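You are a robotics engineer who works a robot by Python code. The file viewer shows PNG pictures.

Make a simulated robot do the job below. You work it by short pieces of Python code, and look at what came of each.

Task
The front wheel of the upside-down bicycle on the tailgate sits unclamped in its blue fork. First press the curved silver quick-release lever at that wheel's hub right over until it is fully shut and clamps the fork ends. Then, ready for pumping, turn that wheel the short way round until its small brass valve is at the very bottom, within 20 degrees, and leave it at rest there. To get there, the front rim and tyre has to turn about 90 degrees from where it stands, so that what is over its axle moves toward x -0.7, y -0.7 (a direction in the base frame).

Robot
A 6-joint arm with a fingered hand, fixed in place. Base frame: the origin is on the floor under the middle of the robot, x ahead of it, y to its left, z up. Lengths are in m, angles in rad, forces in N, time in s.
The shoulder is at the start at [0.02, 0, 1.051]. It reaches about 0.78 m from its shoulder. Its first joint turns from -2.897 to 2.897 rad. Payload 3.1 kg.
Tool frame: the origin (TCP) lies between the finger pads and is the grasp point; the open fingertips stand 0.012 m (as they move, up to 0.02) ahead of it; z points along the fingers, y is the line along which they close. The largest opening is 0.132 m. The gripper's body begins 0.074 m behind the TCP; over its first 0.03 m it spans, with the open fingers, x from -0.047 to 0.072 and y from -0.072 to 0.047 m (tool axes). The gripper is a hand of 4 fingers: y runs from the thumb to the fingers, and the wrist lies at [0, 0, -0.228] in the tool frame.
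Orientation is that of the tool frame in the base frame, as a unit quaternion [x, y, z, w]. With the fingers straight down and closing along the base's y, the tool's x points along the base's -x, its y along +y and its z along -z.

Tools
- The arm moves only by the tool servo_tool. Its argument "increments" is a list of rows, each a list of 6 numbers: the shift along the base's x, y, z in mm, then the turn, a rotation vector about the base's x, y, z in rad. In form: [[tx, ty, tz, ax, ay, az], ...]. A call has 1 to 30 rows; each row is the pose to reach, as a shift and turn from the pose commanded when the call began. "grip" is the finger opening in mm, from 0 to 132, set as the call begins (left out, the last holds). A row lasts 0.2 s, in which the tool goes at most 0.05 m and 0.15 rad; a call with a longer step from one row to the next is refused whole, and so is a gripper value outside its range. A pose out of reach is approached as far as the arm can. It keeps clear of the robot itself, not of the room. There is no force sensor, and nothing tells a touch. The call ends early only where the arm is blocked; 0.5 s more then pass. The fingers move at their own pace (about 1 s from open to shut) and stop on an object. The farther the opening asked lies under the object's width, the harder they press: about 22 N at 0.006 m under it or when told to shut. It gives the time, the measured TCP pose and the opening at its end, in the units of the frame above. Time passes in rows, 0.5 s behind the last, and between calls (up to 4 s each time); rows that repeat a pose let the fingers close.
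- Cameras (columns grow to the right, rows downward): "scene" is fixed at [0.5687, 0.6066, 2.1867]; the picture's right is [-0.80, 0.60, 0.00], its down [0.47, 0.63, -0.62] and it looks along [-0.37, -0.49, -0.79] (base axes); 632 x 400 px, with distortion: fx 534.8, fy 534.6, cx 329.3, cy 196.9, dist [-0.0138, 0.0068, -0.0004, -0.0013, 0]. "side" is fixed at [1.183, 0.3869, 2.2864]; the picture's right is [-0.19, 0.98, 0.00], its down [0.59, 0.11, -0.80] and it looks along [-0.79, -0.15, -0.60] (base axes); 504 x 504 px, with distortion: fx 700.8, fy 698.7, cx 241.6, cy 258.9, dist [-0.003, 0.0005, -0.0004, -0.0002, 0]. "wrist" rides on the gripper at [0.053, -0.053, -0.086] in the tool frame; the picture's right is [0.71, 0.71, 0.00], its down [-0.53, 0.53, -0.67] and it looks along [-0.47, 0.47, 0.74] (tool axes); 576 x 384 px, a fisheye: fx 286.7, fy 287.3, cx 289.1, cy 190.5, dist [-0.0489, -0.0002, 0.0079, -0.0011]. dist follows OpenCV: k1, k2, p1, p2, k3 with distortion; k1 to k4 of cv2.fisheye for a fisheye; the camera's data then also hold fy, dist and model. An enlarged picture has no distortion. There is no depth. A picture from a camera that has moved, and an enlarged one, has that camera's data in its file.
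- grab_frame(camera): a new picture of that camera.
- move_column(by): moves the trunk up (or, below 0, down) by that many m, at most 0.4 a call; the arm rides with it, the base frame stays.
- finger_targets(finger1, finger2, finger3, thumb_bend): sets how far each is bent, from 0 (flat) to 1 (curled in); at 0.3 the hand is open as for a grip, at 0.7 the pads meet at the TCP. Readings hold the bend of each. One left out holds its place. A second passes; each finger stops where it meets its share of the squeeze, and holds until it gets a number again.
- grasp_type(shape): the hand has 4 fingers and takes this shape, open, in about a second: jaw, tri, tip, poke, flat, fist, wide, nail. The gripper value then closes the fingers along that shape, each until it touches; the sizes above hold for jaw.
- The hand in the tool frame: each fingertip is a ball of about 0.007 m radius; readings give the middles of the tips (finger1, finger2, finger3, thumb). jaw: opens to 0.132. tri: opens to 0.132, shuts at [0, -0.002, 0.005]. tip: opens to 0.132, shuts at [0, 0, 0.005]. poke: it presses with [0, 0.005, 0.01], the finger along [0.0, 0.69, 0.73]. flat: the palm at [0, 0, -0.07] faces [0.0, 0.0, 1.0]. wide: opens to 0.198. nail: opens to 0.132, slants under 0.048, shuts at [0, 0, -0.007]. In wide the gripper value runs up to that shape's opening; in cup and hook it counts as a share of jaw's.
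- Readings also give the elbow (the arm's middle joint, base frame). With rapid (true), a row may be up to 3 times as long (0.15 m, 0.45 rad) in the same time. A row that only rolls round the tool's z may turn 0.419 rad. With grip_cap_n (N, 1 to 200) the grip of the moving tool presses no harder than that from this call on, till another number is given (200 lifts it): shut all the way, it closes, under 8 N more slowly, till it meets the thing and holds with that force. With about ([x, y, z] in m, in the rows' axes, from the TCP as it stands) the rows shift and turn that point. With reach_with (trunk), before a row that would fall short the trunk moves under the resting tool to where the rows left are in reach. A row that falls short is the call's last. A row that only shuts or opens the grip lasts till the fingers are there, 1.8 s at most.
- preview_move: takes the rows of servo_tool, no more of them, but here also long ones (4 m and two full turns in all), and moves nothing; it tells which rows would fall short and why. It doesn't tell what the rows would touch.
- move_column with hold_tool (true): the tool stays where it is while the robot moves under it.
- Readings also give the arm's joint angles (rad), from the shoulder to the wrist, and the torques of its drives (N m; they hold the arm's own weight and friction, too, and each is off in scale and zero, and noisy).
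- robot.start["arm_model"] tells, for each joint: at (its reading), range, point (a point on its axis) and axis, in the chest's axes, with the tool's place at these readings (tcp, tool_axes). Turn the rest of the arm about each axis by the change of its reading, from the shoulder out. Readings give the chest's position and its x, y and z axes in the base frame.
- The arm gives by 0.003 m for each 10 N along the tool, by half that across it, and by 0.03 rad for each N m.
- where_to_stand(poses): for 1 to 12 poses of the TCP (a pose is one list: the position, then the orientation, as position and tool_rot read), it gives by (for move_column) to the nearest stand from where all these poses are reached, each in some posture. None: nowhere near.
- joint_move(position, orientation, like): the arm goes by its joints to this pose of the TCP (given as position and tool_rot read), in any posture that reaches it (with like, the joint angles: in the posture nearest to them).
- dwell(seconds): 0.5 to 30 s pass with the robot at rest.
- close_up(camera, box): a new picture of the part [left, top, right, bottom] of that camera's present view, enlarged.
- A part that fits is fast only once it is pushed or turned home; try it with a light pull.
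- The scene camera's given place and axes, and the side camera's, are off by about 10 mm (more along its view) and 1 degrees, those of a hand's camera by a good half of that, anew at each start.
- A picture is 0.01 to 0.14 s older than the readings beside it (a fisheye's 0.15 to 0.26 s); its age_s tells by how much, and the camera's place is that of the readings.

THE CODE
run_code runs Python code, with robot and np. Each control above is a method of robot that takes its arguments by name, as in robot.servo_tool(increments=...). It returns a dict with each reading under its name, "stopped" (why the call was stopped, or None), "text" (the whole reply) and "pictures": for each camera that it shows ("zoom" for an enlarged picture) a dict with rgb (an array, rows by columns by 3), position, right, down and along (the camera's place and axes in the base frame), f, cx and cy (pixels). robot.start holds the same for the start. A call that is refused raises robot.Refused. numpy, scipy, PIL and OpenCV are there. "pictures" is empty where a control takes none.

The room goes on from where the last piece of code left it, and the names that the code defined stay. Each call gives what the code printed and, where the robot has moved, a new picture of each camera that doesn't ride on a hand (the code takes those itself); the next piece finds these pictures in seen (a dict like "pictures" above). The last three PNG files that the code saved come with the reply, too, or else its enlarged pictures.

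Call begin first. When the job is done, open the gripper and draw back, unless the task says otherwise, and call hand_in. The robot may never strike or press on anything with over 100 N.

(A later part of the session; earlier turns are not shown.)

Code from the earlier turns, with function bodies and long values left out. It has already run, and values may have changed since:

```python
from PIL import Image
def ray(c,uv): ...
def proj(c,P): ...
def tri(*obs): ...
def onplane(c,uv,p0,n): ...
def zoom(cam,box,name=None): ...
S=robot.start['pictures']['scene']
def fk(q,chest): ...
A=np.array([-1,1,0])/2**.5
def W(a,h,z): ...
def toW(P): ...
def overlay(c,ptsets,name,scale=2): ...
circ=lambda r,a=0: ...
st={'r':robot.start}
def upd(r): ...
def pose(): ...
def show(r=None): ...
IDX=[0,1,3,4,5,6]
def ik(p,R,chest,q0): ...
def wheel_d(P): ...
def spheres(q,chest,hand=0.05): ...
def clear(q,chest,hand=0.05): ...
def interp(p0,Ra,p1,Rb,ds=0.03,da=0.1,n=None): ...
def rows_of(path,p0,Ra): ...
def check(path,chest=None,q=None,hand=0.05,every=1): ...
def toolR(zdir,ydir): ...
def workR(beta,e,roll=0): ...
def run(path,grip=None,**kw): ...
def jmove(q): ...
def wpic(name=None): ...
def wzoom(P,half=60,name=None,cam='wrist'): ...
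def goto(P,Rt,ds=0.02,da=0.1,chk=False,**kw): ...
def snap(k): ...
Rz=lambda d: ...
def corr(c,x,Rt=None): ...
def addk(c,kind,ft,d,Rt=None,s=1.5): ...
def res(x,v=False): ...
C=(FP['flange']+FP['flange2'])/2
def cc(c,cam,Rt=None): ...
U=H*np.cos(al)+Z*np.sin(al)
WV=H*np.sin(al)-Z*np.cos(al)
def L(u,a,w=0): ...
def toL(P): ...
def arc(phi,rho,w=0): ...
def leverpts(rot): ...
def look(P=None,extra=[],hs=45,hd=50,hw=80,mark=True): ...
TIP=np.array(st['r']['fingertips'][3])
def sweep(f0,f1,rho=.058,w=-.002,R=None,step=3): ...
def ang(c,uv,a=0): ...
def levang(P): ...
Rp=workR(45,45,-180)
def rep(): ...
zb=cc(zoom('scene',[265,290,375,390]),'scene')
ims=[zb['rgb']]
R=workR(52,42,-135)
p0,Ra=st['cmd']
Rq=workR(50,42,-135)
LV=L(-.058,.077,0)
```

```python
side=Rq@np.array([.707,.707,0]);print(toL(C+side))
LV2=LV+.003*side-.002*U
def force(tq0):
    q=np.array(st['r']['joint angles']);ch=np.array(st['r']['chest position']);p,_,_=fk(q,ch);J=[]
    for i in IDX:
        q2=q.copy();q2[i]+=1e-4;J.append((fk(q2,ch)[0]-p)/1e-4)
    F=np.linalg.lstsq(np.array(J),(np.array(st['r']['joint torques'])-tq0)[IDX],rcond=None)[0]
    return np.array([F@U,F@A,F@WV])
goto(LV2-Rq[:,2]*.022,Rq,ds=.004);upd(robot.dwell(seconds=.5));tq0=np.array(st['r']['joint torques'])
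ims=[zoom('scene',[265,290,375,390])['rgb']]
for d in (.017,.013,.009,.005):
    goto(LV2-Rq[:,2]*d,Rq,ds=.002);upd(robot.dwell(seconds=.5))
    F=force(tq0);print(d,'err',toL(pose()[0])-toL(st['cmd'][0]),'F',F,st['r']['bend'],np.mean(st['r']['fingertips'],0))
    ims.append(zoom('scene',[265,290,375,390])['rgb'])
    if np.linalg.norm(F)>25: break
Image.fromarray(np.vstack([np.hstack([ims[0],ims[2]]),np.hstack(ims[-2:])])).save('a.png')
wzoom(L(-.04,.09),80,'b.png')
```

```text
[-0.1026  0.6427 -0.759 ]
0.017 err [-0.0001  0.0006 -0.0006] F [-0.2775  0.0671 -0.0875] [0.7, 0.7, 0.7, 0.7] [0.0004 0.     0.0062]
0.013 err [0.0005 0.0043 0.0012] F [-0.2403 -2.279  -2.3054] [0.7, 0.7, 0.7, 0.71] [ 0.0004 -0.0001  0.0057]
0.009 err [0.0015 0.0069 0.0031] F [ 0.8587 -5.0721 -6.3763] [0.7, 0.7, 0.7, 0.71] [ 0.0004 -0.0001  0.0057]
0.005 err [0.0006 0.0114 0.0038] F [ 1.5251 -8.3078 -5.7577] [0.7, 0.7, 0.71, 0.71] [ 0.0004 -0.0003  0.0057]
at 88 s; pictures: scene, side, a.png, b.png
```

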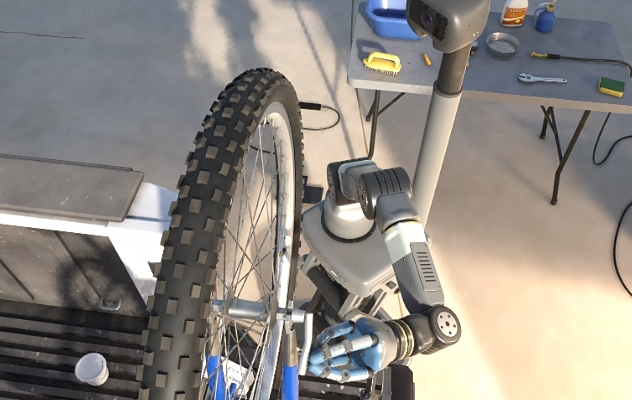

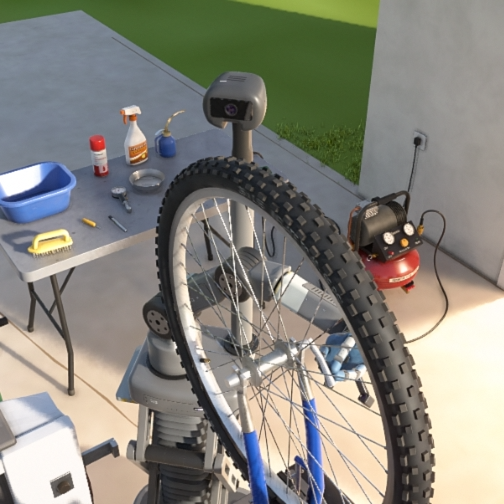

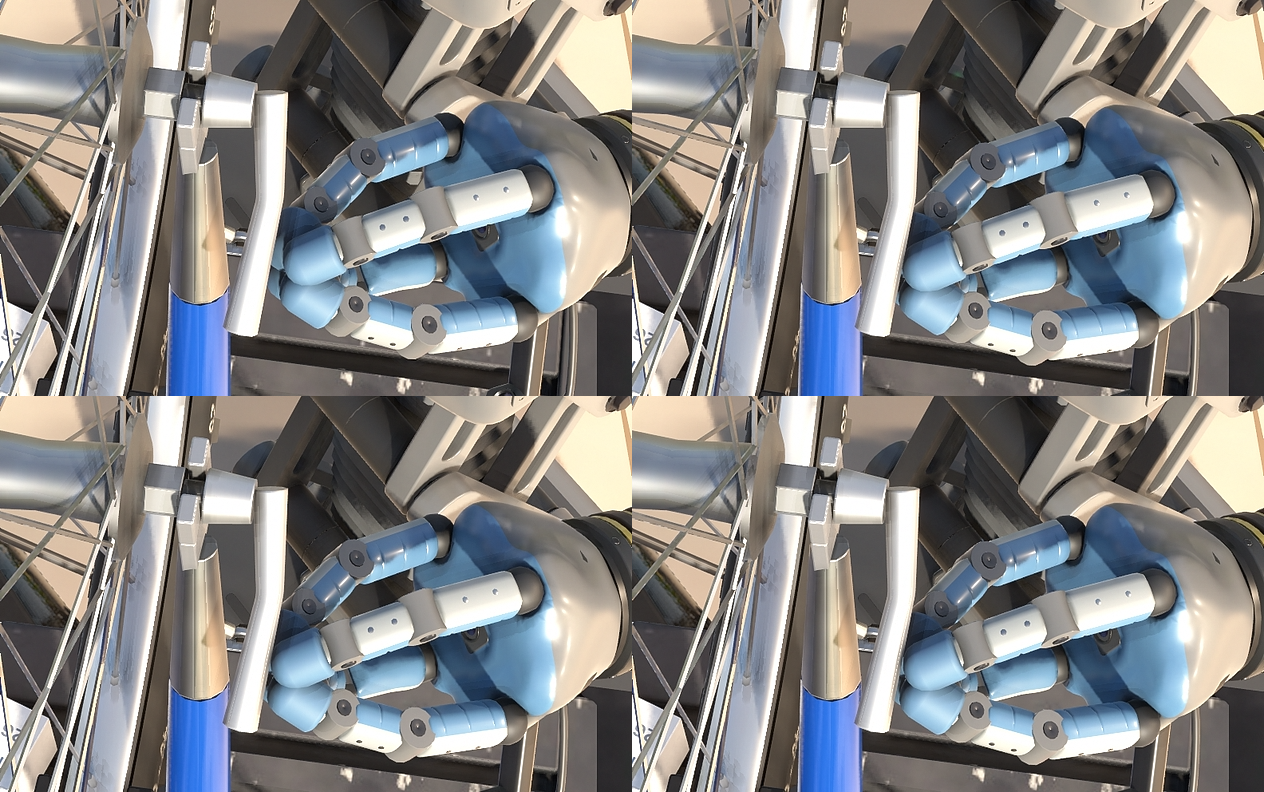

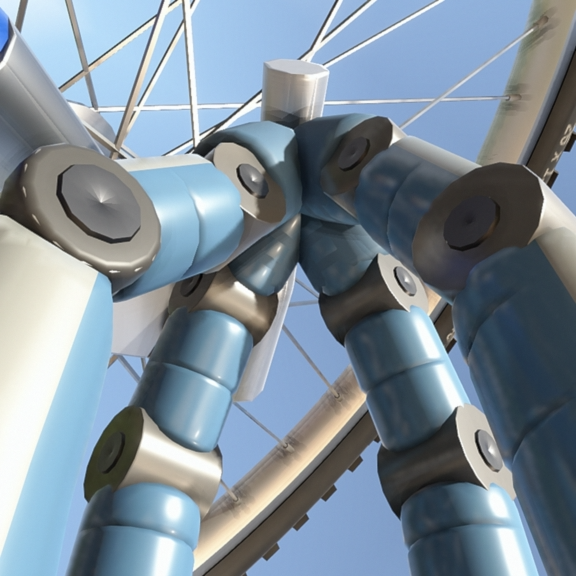

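```python
ims=[ims[0]]
Pb=LV2-Rq[:,2]*.005
for k in (1,2,3):
    goto(Pb-k*(.0042*A+.0016*WV),Rq,ds=.002);upd(robot.dwell(seconds=.5))
    if st['cmd'] is None: break
    F=force(tq0);print(k,'err',toL(pose()[0])-toL(st['cmd'][0]),'F',F,st['r']['bend'],np.mean(st['r']['fingertips'],0))
    im=zoom('scene',[265,290,375,390])['rgb']
    if np.linalg.norm(F)>22: break
ims.append(im)
goto(LV2-Rq[:,2]*.022,Rq,ds=.003)
goto(L(-.03,.15,.05),workR(28,42,-135),ds=.012,da=.06);upd(robot.dwell(seconds=1));show()
ims.append(zoom('scene',[265,290,375,390])['rgb'])
Image.fromarray(np.vstack([np.hstack(ims[:2]),np.hstack([ims[2],ims[2]*0])])).save('a.png')
zv=zoom('side',[150,290,310,450],'b.png')
wpic('c.png');
```

```text
1 err [0.0015 0.0117 0.0033] F [ 0.7593 -9.2869 -4.3288] [0.7, 0.7, 0.71, 0.7] [ 0.0006 -0.0002  0.0058]
2 err [0.0013 0.0113 0.0044] F [ 1.5929 -9.2228 -2.5148] [0.7, 0.7, 0.71, 0.7] [ 0.0006 -0.0002  0.0058]
3 err [0.0011 0.01   0.0028] F [ 1.4593 -9.4966 -0.7739] [0.7, 0.7, 0.71, 0.7] [ 0.0005 -0.      0.0059]
t 98.6 p [0.3309, 0.3936, 1.4826] W [ 0.1516  0.0094 -0.056 ] q [-1.229, 0.396, 0.0, 1.749, 0.787, -1.564, -1.208] tq [0.04, -6.68, -0.06, -2.78, -0.43, -0.53, 0.03] bend [0.7, 0.7, 0.7, 0.71] chest [0.0002, 0.0017, 1.2275]
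at 99 s; pictures: scene, side, a.png, b.png, c.png
```

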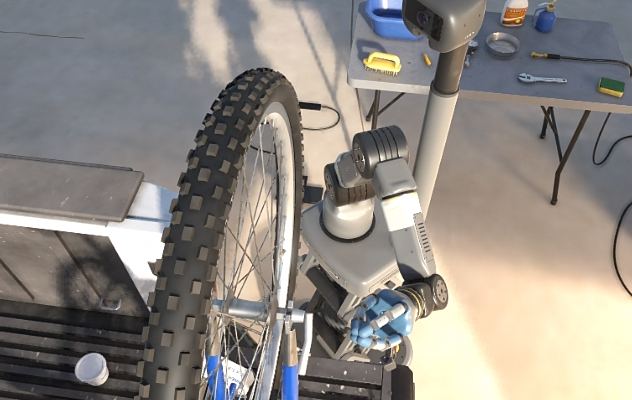

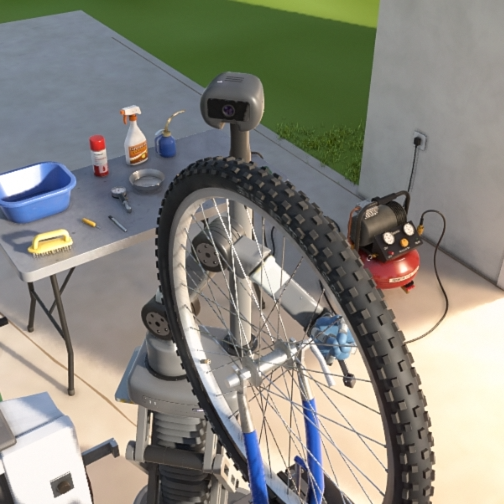

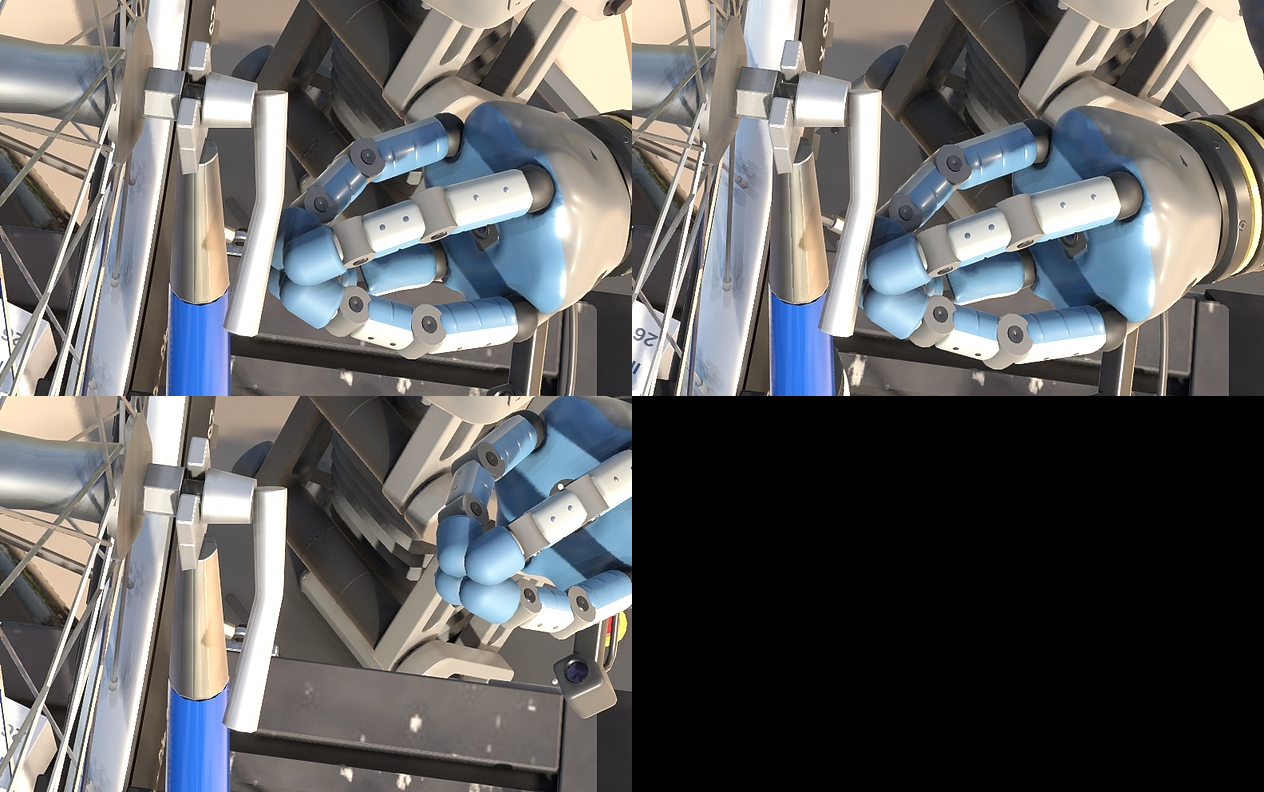

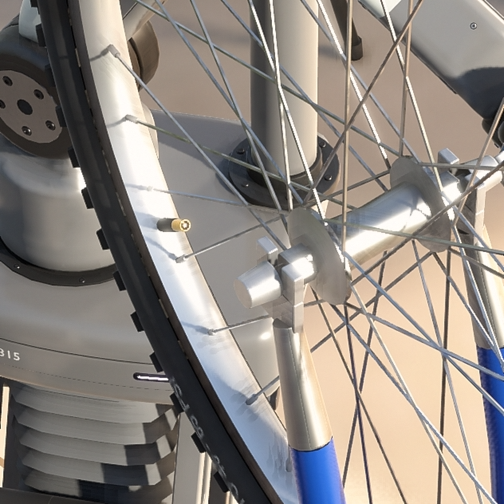

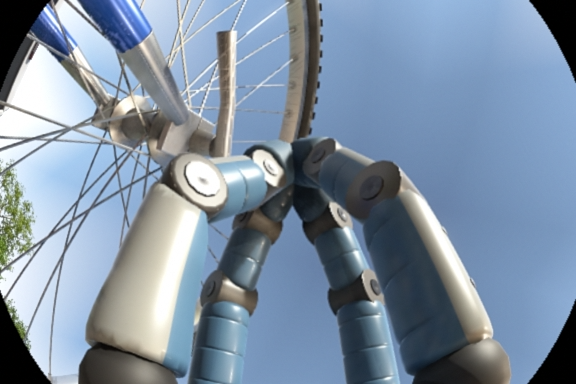

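```python
print('valve',ang(cc(zv,'side'),(186,225)))
TIP=np.array([0.0001,0.0001,0.0049])
def tyre(thd,a,r=.285): t=np.radians(thd);return W(a,r*np.cos(t),-r*np.sin(t))
ch=np.array(st['r']['chest position']);print(ch,st['r']['trunk travel left (down, up)'])
resu=[]
for cz in (0.95,1.05,1.15,1.228):
  for t0 in (-60,-45,-30,-10,10,25):
    for b in (30,40):
      for e0,e1 in ((10,10),(30,30),(50,50),(70,70),(90,90),(60,110),(30,80),(70,20),(110,60),(50,0)):
        c3=np.array([0,.002,cz]);q=np.array([-1.1,0,0,1.5,.8,-1.2,-2.]);ok=True;qs=[];cl=[]
        for s in (0,.5,1):
            R=workR(b,e0+(e1-e0)*s,-180);q,err=ik(tyre(t0+50*s,.032)-R@TIP,R,c3,q)
            if err>1e-3 or q[0]<-1.2 or q[3]<.5 or q[3]>2.4 or abs(q[5])<.35 or abs(q[5])>1.85 or abs(q[6])>2.85: ok=False;break
            o_=[x for x in spheres(q,c3,.04) if x[2] not in('hand',)]
            cl.append((wheel_d(np.array([x[0] for x in o_]))-np.array([x[1] for x in o_])).min());qs.append(q)
        if ok: resu.append((round(min(cl),3),cz,t0,b,e0,e1,np.round(qs[0][IDX],2),np.round(qs[-1][IDX],2)))
resu.sort(key=lambda x:-x[0])
for x in resu[:30]: print(x)
```

```text
valve (np.float64(39.4), np.float64(0.223))
[0.0002 0.0017 1.2275] [-0.355, 0.031]
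(np.float64(0.01), 0.95, 25, 30, 70, 70, array([-1.08, -0.43,  2.07,  0.6 , -1.49, -1.96]), array([-0.93,  0.35,  1.82,  0.59, -1.85, -1.55]))
(np.float64(0.01), 0.95, 25, 30, 70, 20, array([-1.08, -0.43,  2.07,  0.6 , -1.49, -1.96]), array([-1.  , -0.2 ,  2.01,  0.97, -0.93, -2.39]))
(np.float64(-0.011), 0.95, 10, 30, 70, 20, array([-1.12, -0.46,  1.83,  0.63, -1.29, -2.15]), array([-1.08, -0.45,  2.11,  1.12, -0.92, -2.61]))
(np.float64(-0.022), 0.95, -10, 30, 110, 60, array([-0.97,  0.28,  0.63,  0.46, -1.37, -1.86]), array([-1.07, -0.39,  2.22,  0.65, -1.49, -1.93]))
(np.float64(-0.023), 0.95, -10, 30, 70, 70, array([-1.12, -0.28,  1.28,  0.74, -1.  , -2.41]), array([-1.03, -0.27,  2.18,  0.59, -1.68, -1.77]))
(np.float64(-0.023), 1.15, -60, 30, 70, 70, array([-0.97,  0.26,  0.67,  0.8 , -0.87, -2.36]), array([-1.12, -0.51,  2.24,  0.61, -1.58, -1.95]))
(np.float64(-0.024), 1.05, -30, 30, 70, 70, array([-1.06, -0.19,  1.23,  0.73, -1.  , -2.33]), array([-1.09, -0.44,  2.36,  0.61, -1.73, -1.81]))
at 99 s; pictures: none, as the robot has not moved
```

```python
T2=np.array([0,.0725,.0055])
resu=[]
for cz in (0.95,1.05,1.15,1.228):
  for t0 in (-75,-60,-45,-30,-10,10,25):
    for b in (12,20):
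      for e0,e1 in ((10,10),(30,30),(50,50),(70,70),(90,90),(60,110),(30,80),(70,20),(110,60),(50,0)):
        c3=np.array([0,.002,cz]);q=np.array([-1.1,0,0,1.5,.5,-1.2,1.]);ok=True;qs=[];cl=[]
        for s in (0,.5,1):
            R=workR(b,e0+(e1-e0)*s,0);q,err=ik(tyre(t0+50*s,.032)-R@T2,R,c3,q)
            if err>1e-3 or q[0]<-1.2 or q[3]<.5 or q[3]>2.4 or abs(q[5])<.35 or abs(q[5])>1.85 or abs(q[6])>2.85: ok=False;break
            cl.append(clear(q,c3,.045)[0]);qs.append(q)
        if ok: resu.append((round(min(cl),3),cz,t0,b,e0,e1,np.round(qs[0][IDX],2),np.round(qs[-1][IDX],2)))
resu.sort(key=lambda x:-x[0])
for x in resu[:45]: print(x)
```

```text
(np.float64(0.041), 0.95, 25, 12, 70, 20, array([-1.1 , -0.44,  2.12,  0.31, -1.42,  1.21]), array([-1.03, -0.23,  2.06,  0.67, -0.75,  0.96]))
(np.float64(0.04), 0.95, -10, 12, 70, 70, array([-1.14, -0.31,  1.36,  0.43, -0.83,  0.92]), array([-1.04, -0.27,  2.22,  0.29, -1.66,  1.34]))
(np.float64(0.04), 0.95, -10, 12, 110, 60, array([-0.97,  0.24,  0.74,  0.14, -1.36,  1.36]), array([-1.09, -0.41,  2.27,  0.36, -1.43,  1.24]))
(np.float64(0.04), 1.15, -60, 12, 70, 70, array([-0.98,  0.19,  0.83,  0.4 , -0.75,  1.08]), array([-1.14, -0.52,  2.28,  0.32, -1.51,  1.2 ]))
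(np.float64(0.04), 1.228, -75, 12, 70, 70, array([-0.94,  0.38,  0.77,  0.35, -0.86,  1.19]), array([-1.1 , -0.44,  2.25,  0.31, -1.55,  1.25]))
(np.float64(0.04), 1.228, -75, 12, 30, 80, array([-1.01,  0.21,  0.56,  2.08, -0.46, -0.68]), array([-1.05, -0.3 ,  2.18,  0.25, -1.77,  1.35]))
(np.float64(0.039), 1.05, -45, 12, 70, 70, array([-1.03,  0.21,  0.51,  0.63, -0.5 ,  0.77]), array([-1.15, -0.54,  2.2 ,  0.32, -1.41,  1.16]))
at 99 s; pictures: none, as the robot has not moved
```

```python
Rt=workR(12,70,0)
p0,Ra=st['cmd']
pA=W(.14,.09,.04);RA=workR(10,45,-70)
pB=W(.14,.11,.12);RB=workR(8,60,0)
pC=tyre(-70,.055)-Rt@T2
path1=interp(p0,Ra,pA,RA)+interp(pA,RA,pB,RB)
path2=interp(pB,RB,pC,Rt,.015)
q=check(path1,every=4);q=check(path2,q=q,every=3)
stroke=[(tyre(t,.03)-Rt@T2,Rt) for t in range(-70,-10,10)]
check(stroke,q=q,hand=.045)
pv=robot.preview_move(increments=rows_of([(pA,RA),(pB,RB),(pC,Rt)]+stroke,p0,Ra));print(pv['text'])
if 'every row' in pv['text']:
    run(path1);show()
    if st['cmd'] is not None:
        run([st['cmd']]*2,grip=132);upd(robot.dwell(seconds=1));print(st['r']['fingertips'])
        run(path2);upd(robot.dwell(seconds=.5));show()
        o=look(tyre(-70,.03),extra=[np.array([tyre(t,.025) for t in range(-100,0,5)])],hs=60,hd=60,hw=110)
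```

```text
0 [0.328 0.387 1.489] [-1.22  0.36  0.    1.79  0.76 -1.54 -1.11] 0.0 (np.float64(0.078), 'hand')
4 [0.311 0.366 1.522] [-1.19  0.17  0.    1.94  0.65 -1.44 -0.72] 0.0 (np.float64(0.081), 'hand')
8 [0.295 0.344 1.554] [-1.15  0.02  0.    2.04  0.51 -1.36 -0.32] 0.0 (np.float64(0.084), 'hand')
12 [0.281 0.327 1.585] [-1.09 -0.08  0.    2.08  0.38 -1.31  0.1 ] 0.0 (np.float64(0.08), 'hand')
16 [0.277 0.323 1.609] [-1.06 -0.08  0.    2.03  0.3  -1.32  0.52] 0.0 (np.float64(0.077), 'fore')
20 [0.272 0.319 1.634] [-1.04 -0.06  0.    1.96  0.26 -1.35  0.92] 0.0 (np.float64(0.073), 'fore')
24 [0.268 0.314 1.659] [-1.05 -0.03  0.    1.87  0.27 -1.38  1.28] 0.0 (np.float64(0.074), 'fore')
0 [0.27  0.314 1.673] [-1.05 -0.02  0.    1.82  0.28 -1.35  1.27] 0.0 (np.float64(0.073), 'fore')
3 [0.275 0.315 1.716] [-1.04  0.03  0.    1.62  0.29 -1.25  1.24] 0.0 (np.float64(0.072), 'fore')
6 [0.281 0.316 1.759] [-1.03  0.1   0.    1.39  0.3  -1.15  1.21] 0.0 (np.float64(0.067), 'elbow')
9 [0.286 0.316 1.801] [-1.02  0.21  0.    1.1   0.33 -1.02  1.16] 0.0 (np.float64(0.06), 'elbow')
10 [0.288 0.316 1.816] [-1.02  0.26  0.    0.98  0.35 -0.97  1.14] 0.0 (np.float64(0.059), 'elbow')
0 [0.306 0.299 1.816] [-0.95  0.23  0.    1.01  0.32 -0.96  1.22] 0.0 (np.float64(0.042), 'hand')
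1 [0.274 0.267 1.795] [-0.97  0.01  0.    1.37  0.3  -1.1   1.25] 0.0 (np.float64(0.041), 'hand')
2 [0.245 0.238 1.766] [-1.   -0.16  0.    1.66  0.3  -1.22  1.25] 0.0 (np.float64(0.039), 'hand')
3 [0.221 0.213 1.731] [-1.04 -0.3   0.    1.92  0.3  -1.34  1.25] 0.0 (np.float64(0.038), 'hand')
4 [0.2   0.193 1.69 ] [-1.07 -0.4   0.    2.15  0.3  -1.47  1.26] 0.0 (np.float64(0.038), 'hand')
5 [0.186 0.178 1.645] [-1.11 -0.46  0.    2.35  0.31 -1.62  1.27] 0.0 (np.float64(0.037), 'hand')
every row is in reach
fingertips at the last pose, as now bent (base frame): [[0.184, 0.176, 1.653], [0.191, 0.174, 1.65], [0.19, 0.182, 1.65], [0.183, 0.183, 1.652]]
t 103.9 p [0.2671, 0.3151, 1.6597] W [0.1412 0.11   0.1211] q [-1.056, -0.035, 0.0, 1.874, 0.274, -1.375, 1.274] tq [-0.19, -3.61, -0.02, -3.23, -0.09, -0.46, 0.0] bend [0.7, 0.7, 0.7, 0.71] chest [0.0002, 0.0005, 1.2264]
[[0.0728, 0.0, 0.0049], [-0.0001, 0.0727, 0.0069], [-0.0728, 0.0008, 0.005], [-0.0003, -0.0712, 0.0047]]
t 109.6 p [0.2878, 0.3157, 1.8169] W [0.127  0.0949 0.2783] q [-1.019, 0.25, 0.0, 0.983, 0.342, -0.969, 1.143] tq [0.1, -5.3, -0.01, -2.66, -0.16, -0.24, 0.01] bend [0.3, 0.3, 0.3, 0.31] chest [0.0004, 0.0007, 1.2264]
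tips L [[ 0.3223  0.1259 -0.13  ]
 [ 0.2494  0.0544 -0.1432]
 [ 0.1858  0.1253 -0.1806]
 [ 0.2588  0.1957 -0.1689]]
at 110 s; pictures: scene, side, a.png, b.png, c.png
```

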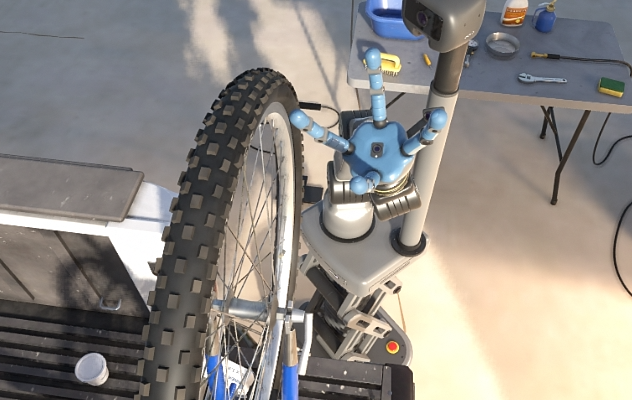

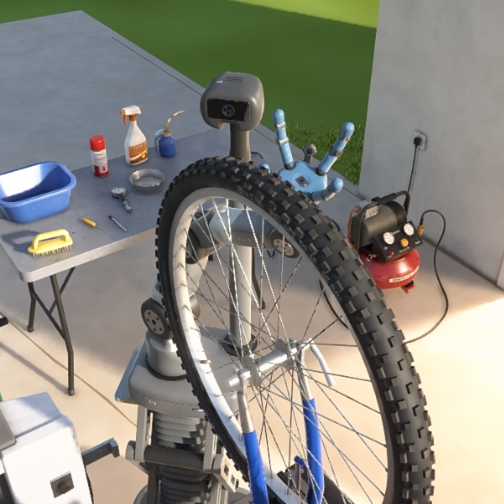

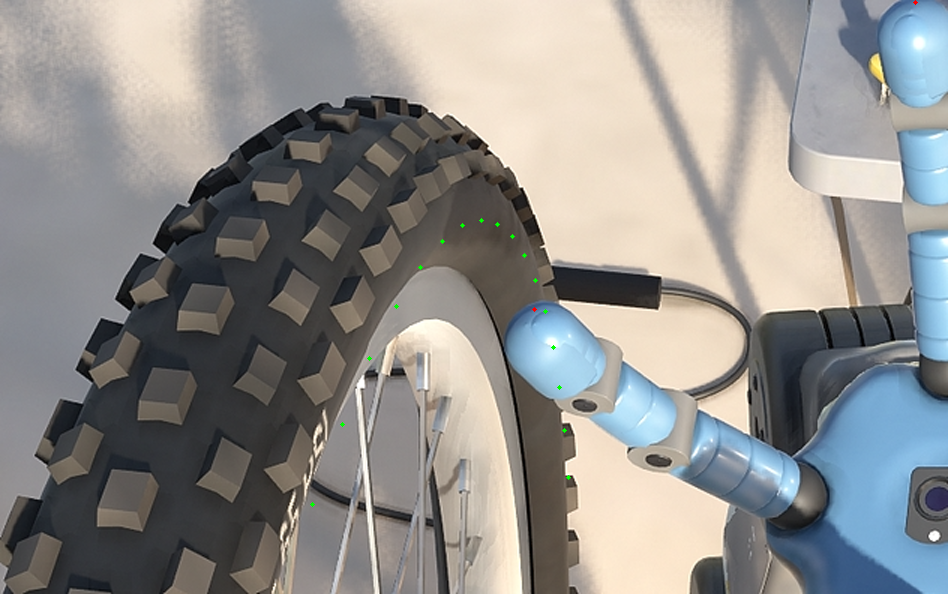

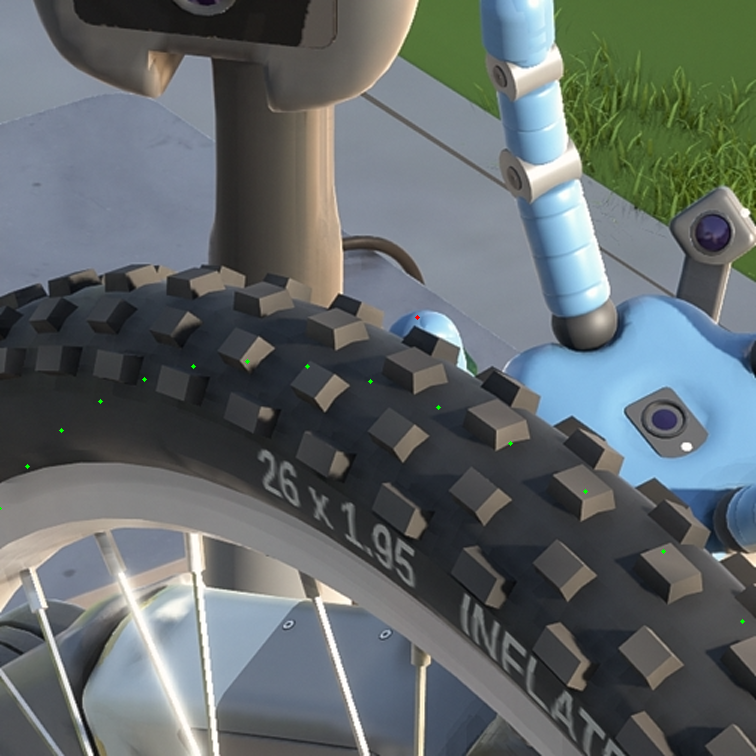

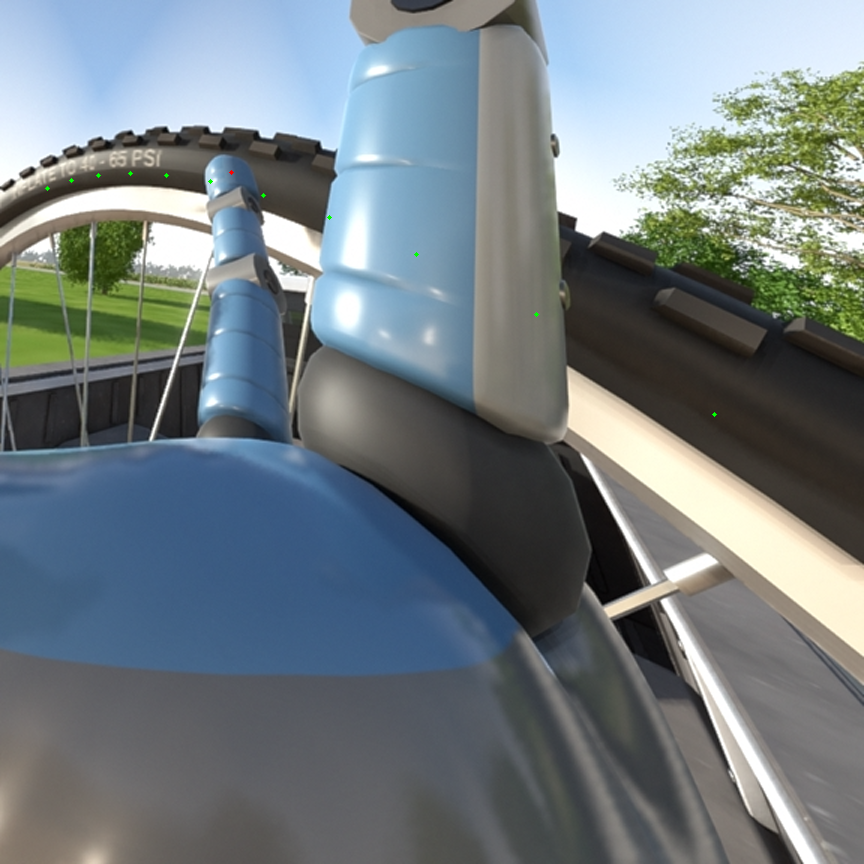

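```python
def tipW():
    p,R=pose();return toW(p+R@np.array(st['r']['fingertips'][1]))
def defl(): 
    pc,Rc=st['cmd'];return tipW()[0]-toW(pc+Rc@T2)[0]
def gt(th_,a,**k): return goto(tyre(th_,a,.286)-Rt@T2,Rt,**k)
gt(-70,.042,ds=.004);upd(robot.dwell(seconds=.5));d0=defl();tq0=np.array(st['r']['joint torques']);print(d0)
for a in np.arange(.040,.020,-.0015):
    gt(-70,a);d=defl()-d0
    print(round(a,4),round(d,4),tipW(),st['r']['fingertips'][1],st['r']['joint torques'][0])
    if d>.0025: break
acur=a
zv=zoom('side',[150,290,310,450],'a.png');zt=zoom('side',[140,140,330,330],'b.png')
zs=zoom('scene',[200,60,400,200],'c.png')
```

```text
-0.00030622425127296155
0.04 0.0002 [0.0399 0.0982 0.2709] [-0.0001, 0.0727, 0.0069] 0.25
0.0385 0.0002 [0.0384 0.0968 0.2705] [-0.0001, 0.0727, 0.0069] 0.31
0.037 -0.0002 [0.0365 0.0973 0.2703] [-0.0001, 0.0727, 0.0069] 0.15
0.0355 0.0013 [0.0365 0.0966 0.271 ] [-0.0001, 0.0727, 0.0069] 0.35
0.034 0.0009 [0.0346 0.0982 0.2705] [-0.0001, 0.0727, 0.0069] 0.27
0.0325 0.0001 [0.0323 0.0976 0.2701] [-0.0001, 0.0727, 0.0069] 0.21
0.031 -0.0005 [0.0302 0.0981 0.2715] [-0.0001, 0.0727, 0.0069] 0.19
0.0295 -0.0007 [0.0285 0.0981 0.27  ] [-0.0001, 0.0727, 0.0069] 0.32
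0.028 -0.0006 [0.0271 0.0975 0.2691] [-0.0001, 0.0727, 0.0069] 0.18
0.0265 0.0004 [0.0266 0.0978 0.2707] [-0.0001, 0.0727, 0.0069] 0.18
0.025 0.0015 [0.0262 0.0978 0.2692] [0.0002, 0.0713, 0.006] 0.61
0.0235 0.0029 [0.0261 0.097  0.2703] [0.0003, 0.0711, 0.0068] 0.44
at 118 s; pictures: scene, side, a.png, b.png, c.png
```

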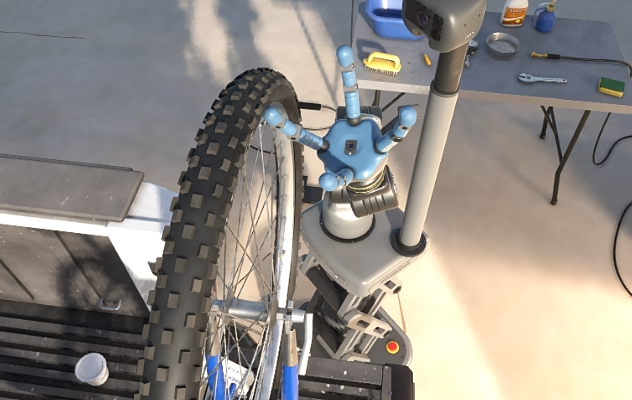

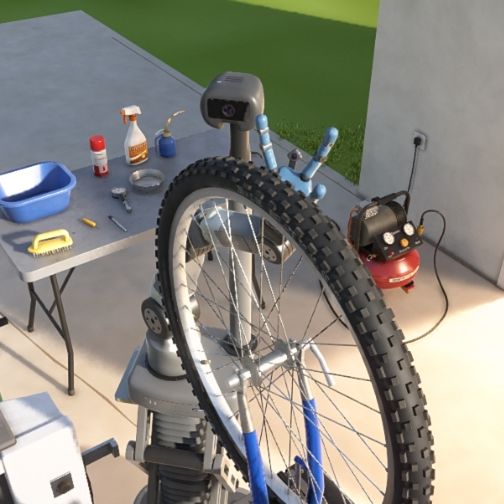

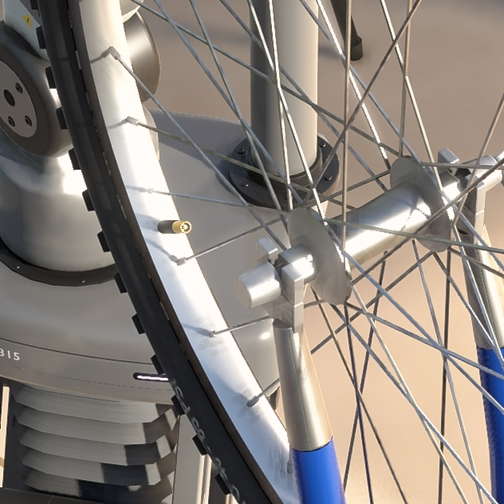

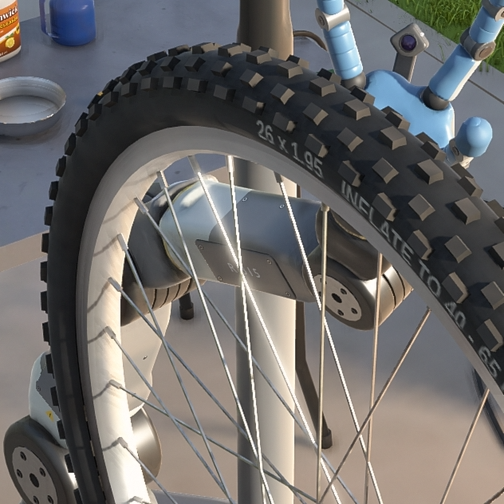

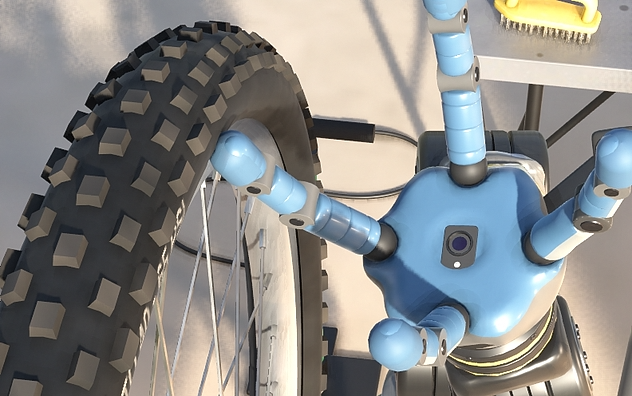

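```python
print('valve',ang(cc(zv,'side'),(186,227)),'26',ang(cc(zt,'side'),(265,132),-.02))
acur=.022;thc=-70
gt(thc,acur)
def drag(dth,step=0.8):
    global thc,acur
    n=int(np.ceil(abs(dth)/step))
    run([(tyre(t,acur,.286)-Rt@T2,Rt) for t in np.linspace(thc,thc+dth,n+1)[1:]]);thc+=dth
    d=defl()-d0;print(thc,round(acur,4),round(d,4),tipW(),st['r']['fingertips'][1],st['r']['joint torques'][0])
    acur+=float(np.clip(0.6*(d-.004),-.0015,.002))
for i in range(3):
    drag(8)
    if st['cmd'] is None: break
zv=zoom('side',[150,290,310,450],'a.png');zt=zoom('side',[140,140,330,330],'b.png')
```

```text
valve (np.float64(39.7), np.float64(0.224)) 26 (np.float64(-81.4), np.float64(0.286))
-62 0.022 0.0037 [0.0254 0.134  0.2514] [-0.0004, 0.0718, 0.0047] 1.43
-54 0.0218 0.0052 [0.0267 0.1694 0.2312] [0.0004, 0.0738, 0.0058] 1.5
-46 0.0225 0.003 [0.0252 0.2002 0.2058] [0.0004, 0.0731, 0.0046] 1.23
at 126 s; pictures: scene, side, a.png, b.png
```

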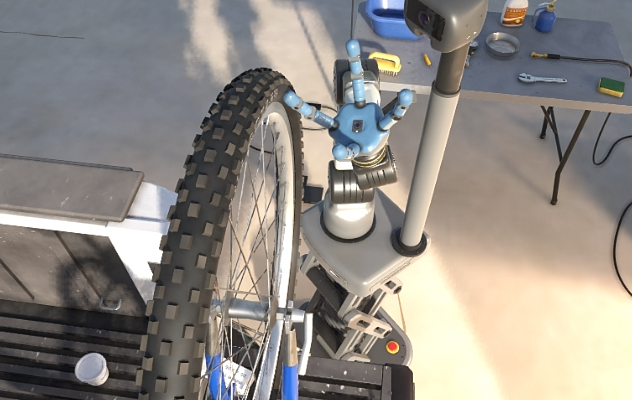

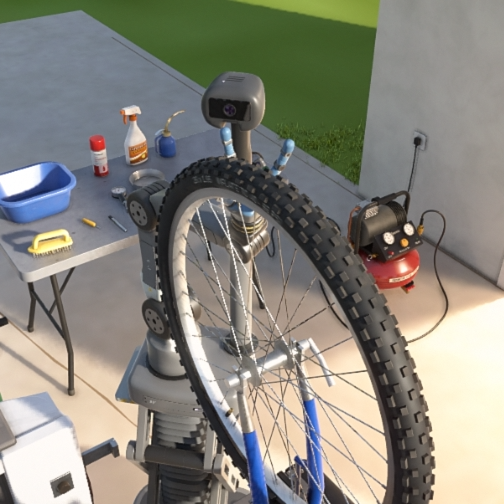

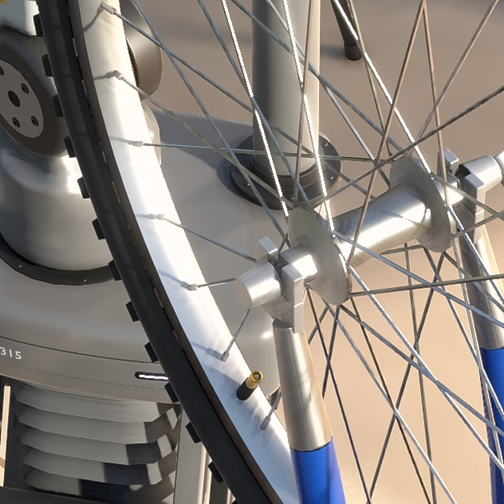

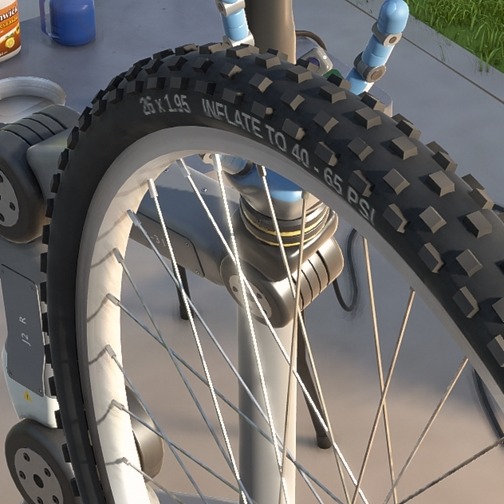

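```python
va=ang(cc(zv,'side'),(256,377));print('valve',va,'26',ang(cc(zt,'side'),(148,104),-.02),'PSI end',ang(cc(zt,'side'),(371,214),-.02))
rem=90-va[0];print(rem)
if 15<rem<32:
    for i in range(3):
        drag(rem/3)
        if st['cmd'] is None: break
    upd(robot.dwell(seconds=1.5));show()
zv=zoom('side',[190,344,350,504],'a.png');zt=zoom('side',[140,140,330,330],'b.png')
zs=zoom('scene',[190,300,350,400],'c.png')
print(proj(cc(zv,'side'),[tyre(90,0,.224),tyre(90,0,.252)]),proj(cc(zs,'scene'),[tyre(90,0,.224),tyre(90,0,.252)]))
```

```text
valve (np.float64(63.1), np.float64(0.228)) 26 (np.float64(-58.1), np.float64(0.289)) PSI end (np.float64(-98.4), np.float64(0.285))
26.9
-37.03333333333333 0.0219 0.0042 [0.0258 0.2289 0.1716] [-0.0006, 0.0721, 0.0055] 0.99
-28.066666666666663 0.022 0.0026 [0.0244 0.2534 0.1348] [0.0, 0.0736, 0.0054] 1.1
-19.099999999999994 0.0212 0.0027 [0.0236 0.2705 0.0937] [0.0, 0.0736, 0.0054] 0.95
t 136.1 p [0.1874, 0.1724, 1.6416] W [0.0967 0.2672 0.103 ] q [-1.068, -0.487, 0.0, 2.381, 0.295, -1.613, 1.309] tq [1.22, -1.12, 0.01, -3.32, 0.92, -0.83, 0.01] bend [0.3, 0.3, 0.3, 0.31] chest [-0.0008, 0.0033, 1.2267]
[[238.4697 356.7976]
 [237.5736 389.5175]] [[293.4009 284.1514]
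 [298.8801 307.9292]]
at 136 s; pictures: scene, side, a.png, b.png, c.png
```

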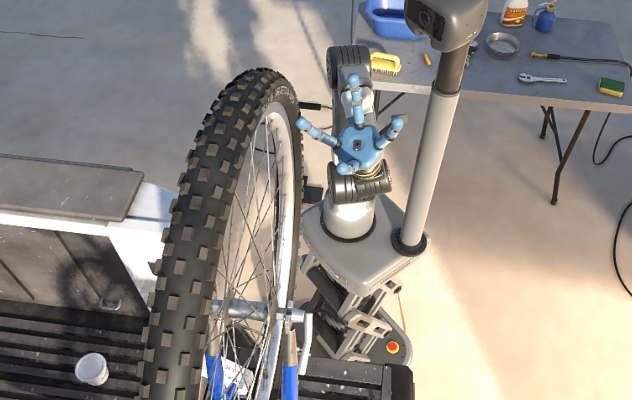

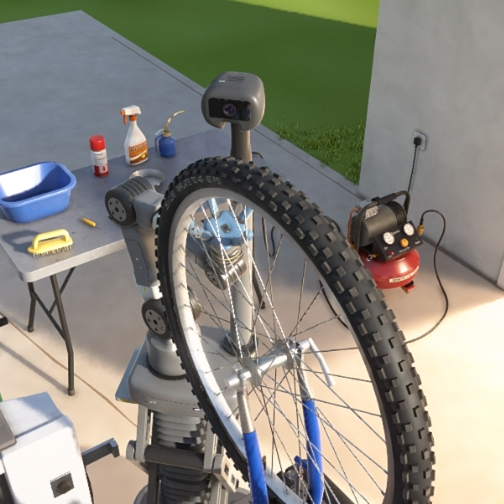

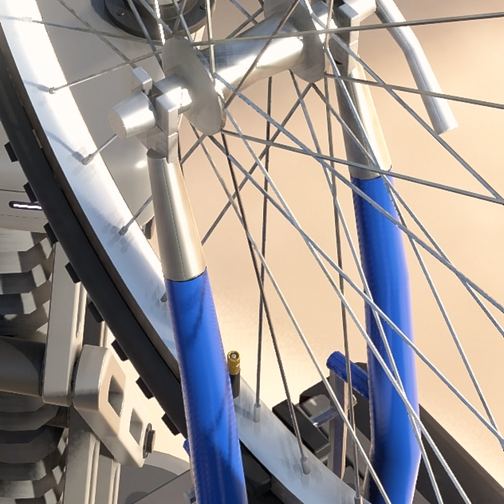

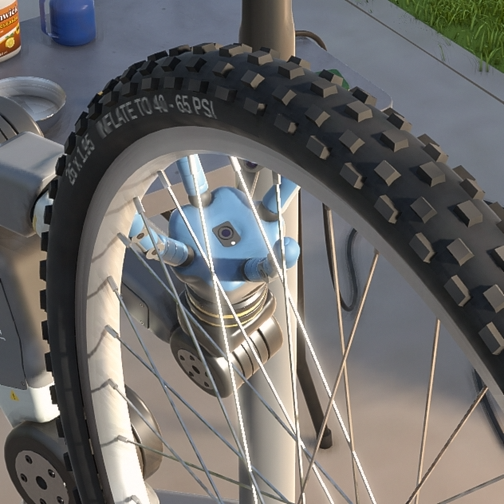

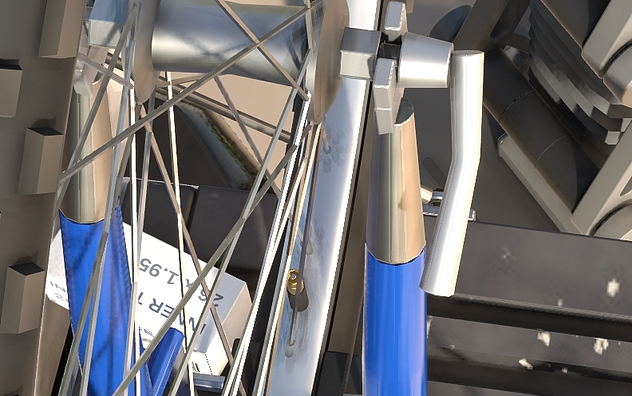

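```python
print(ang(cc(zv,'side'),(234,356)))
gt(thc,.032,ds=.0006);gt(thc,.05,ds=.004);show()
ims=[]
for i in range(2):
    ims.append(zoom('side',[190,344,350,504])['rgb']);upd(robot.dwell(seconds=5))
ims.append(zoom('side',[190,344,350,504])['rgb'])
Image.fromarray(np.hstack(ims)).save('a.png')
p0,Ra=st['cmd'];ch=np.array(st['r']['chest position'])
for q in ([-1.2,-0.45,0,2.0,0.0,-1.1,1.5],[-1.2,-0.45,0,2.1,-0.1,-1.3,1.5],[-1.2,-0.5,0,2.2,-0.2,-1.4,2.3]):
    p,R,_=fk(np.array(q),ch);print(toW(p),clear(np.array(q),ch),toW(p+R@T2))
```

```text
(np.float64(89.0), np.float64(0.228))
t 141.6 p [0.17, 0.1899, 1.641] W [0.1213 0.2672 0.1024] q [-1.215, -0.442, 0.0, 2.353, 0.333, -1.674, 1.18] tq [-0.04, -1.07, 0.06, -2.9, -0.24, -0.25, 0.01] bend [0.3, 0.3, 0.3, 0.31] chest [-0.0002, 0.0004, 1.2282]
[0.2059 0.2528 0.1969] (np.float64(0.1), 'fore') [0.1388 0.2257 0.2041]
[0.2185 0.2786 0.1775] (np.float64(0.101), 'fore') [0.1523 0.252  0.1916]
[0.2296 0.3097 0.1594] (np.float64(0.101), 'fore') [0.2004 0.2431 0.1611]
at 152 s; pictures: scene, side, a.png
```

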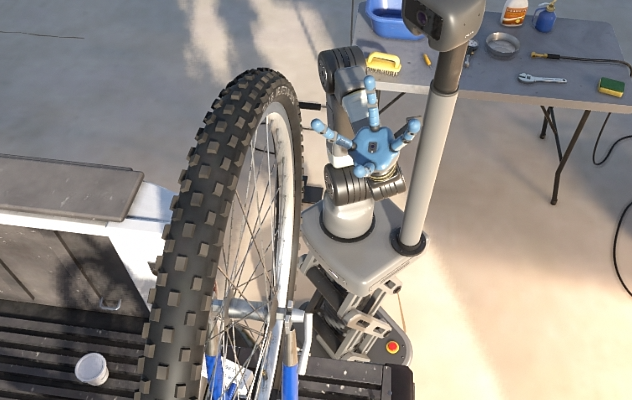

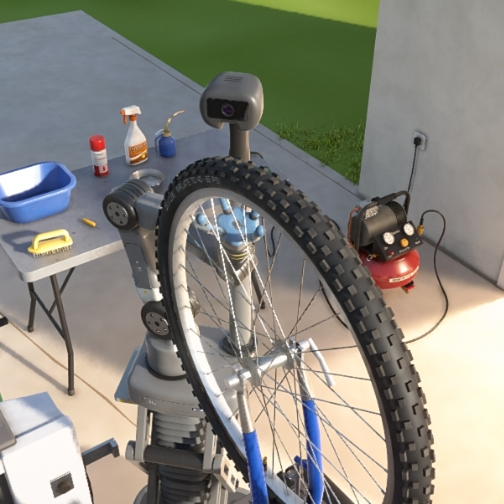

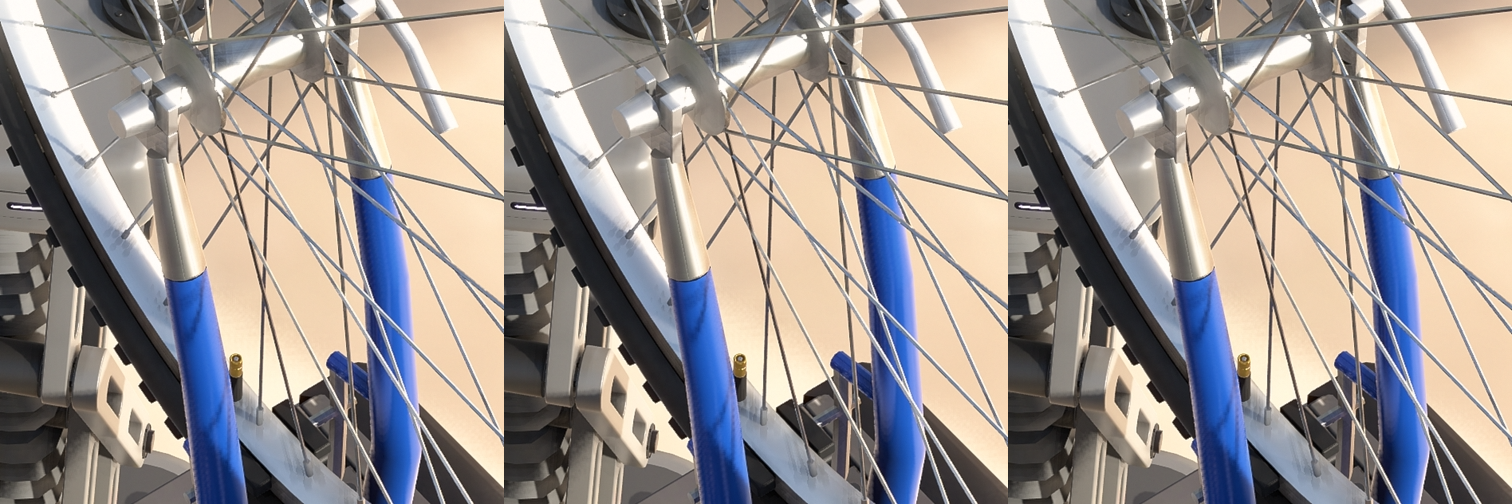

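```python
qe=np.array([-1.17,-0.3,0,2.05,-0.25,-1.1,1.5]);pe,Re,_=fk(qe,ch);print(pe,toW(pe),toW(pe+Re@T2))
path=interp(p0,Ra,pe,Re,.012,.06);check(path,every=2)
pv=robot.preview_move(increments=rows_of(path,p0,Ra));print(pv['text'])
if 'every row' in pv['text']: run(path)
upd(robot.dwell(seconds=8));show()
zv=zoom('side',[190,344,350,504],'a.png');zs=zoom('scene',[190,300,350,400],'b.png')
sc=robot.grab_frame(camera='scene')['pictures']['scene']['rgb']
Image.fromarray(np.hstack([S['rgb'],sc])).save('c.png')
```

```text
[0.1132 0.3502 1.6616] [0.2748 0.194  0.123 ] [0.2124 0.1662 0.1479]
0 [0.166 0.201 1.643] [-1.22 -0.43  0.    2.34  0.3  -1.65  1.19] 0.0 (np.float64(0.061), 'hand')
2 [0.158 0.222 1.645] [-1.22 -0.42  0.    2.33  0.24 -1.58  1.2 ] 0.0 (np.float64(0.077), 'hand')
4 [0.151 0.244 1.648] [-1.21 -0.41  0.    2.3   0.17 -1.5   1.23] 0.0 (np.float64(0.093), 'hand')
6 [0.143 0.265 1.651] [-1.21 -0.4   0.    2.27  0.1  -1.42  1.26] 0.0 (np.float64(0.104), 'wrist')
8 [0.136 0.286 1.654] [-1.2  -0.38  0.    2.23  0.02 -1.34  1.3 ] 0.0 (np.float64(0.102), 'fore')
10 [0.128 0.308 1.656] [-1.19 -0.36  0.    2.18 -0.06 -1.26  1.36] 0.0 (np.float64(0.1), 'fore')
12 [0.121 0.329 1.659] [-1.18 -0.33  0.    2.12 -0.15 -1.18  1.42] 0.0 (np.float64(0.098), 'fore')
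14 [0.113 0.35  1.662] [-1.17 -0.3   0.    2.05 -0.25 -1.1   1.5 ] 0.0 (np.float64(0.096), 'fore')
every row is in reach
fingertips at the last pose, as now bent (base frame): [[0.078, 0.304, 1.708], [0.177, 0.325, 1.687], [0.148, 0.402, 1.624], [0.05, 0.381, 1.645]]
t 163.0 p [0.1134, 0.3495, 1.6613] W [0.2742 0.1943 0.1227] q [-1.176, -0.309, 0.0, 2.056, -0.239, -1.096, 1.489] tq [0.09, -1.85, -0.01, -3.25, 0.16, -0.52, 0.01] bend [0.3, 0.3, 0.3, 0.31] chest [-0.0002, 0.0005, 1.2282]
at 163 s; pictures: scene, side, a.png, b.png, c.png
```

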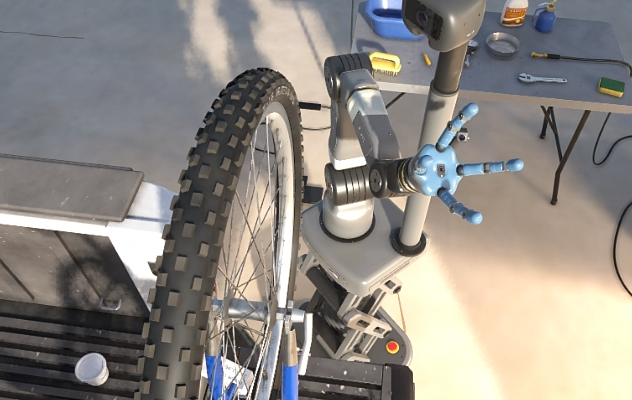

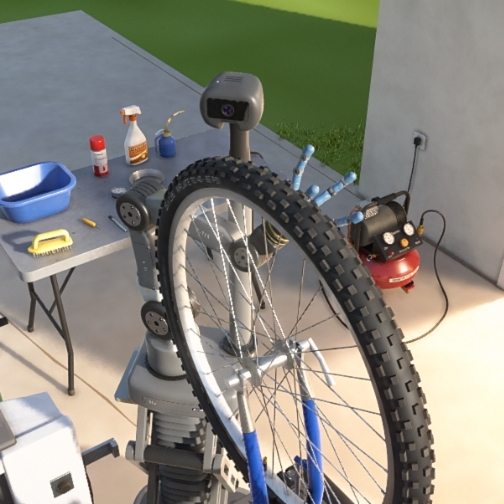

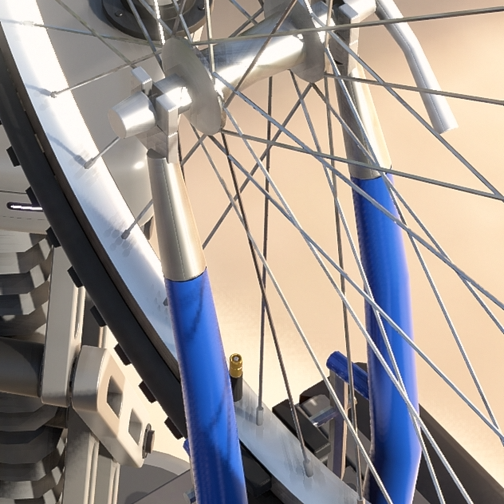

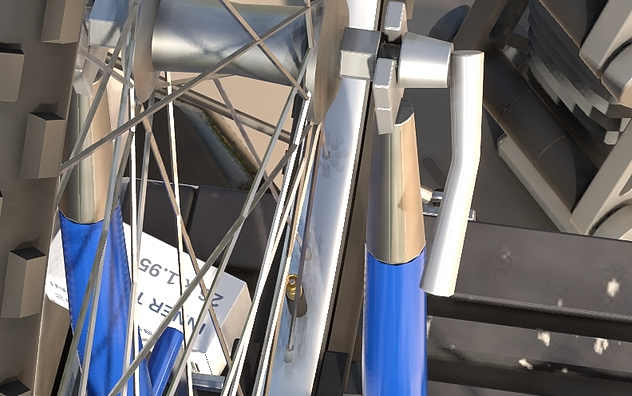

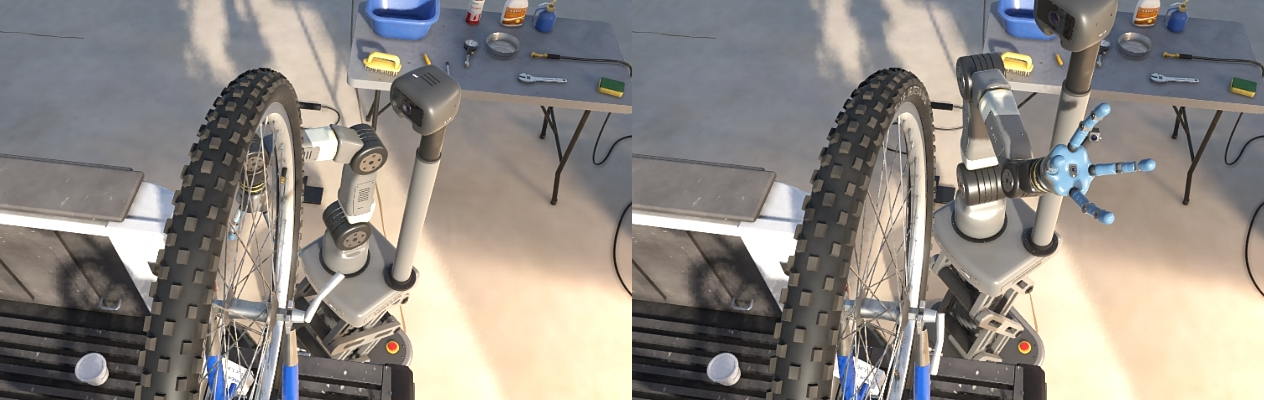

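Request:
hand_in()

```text
Handed in.
```

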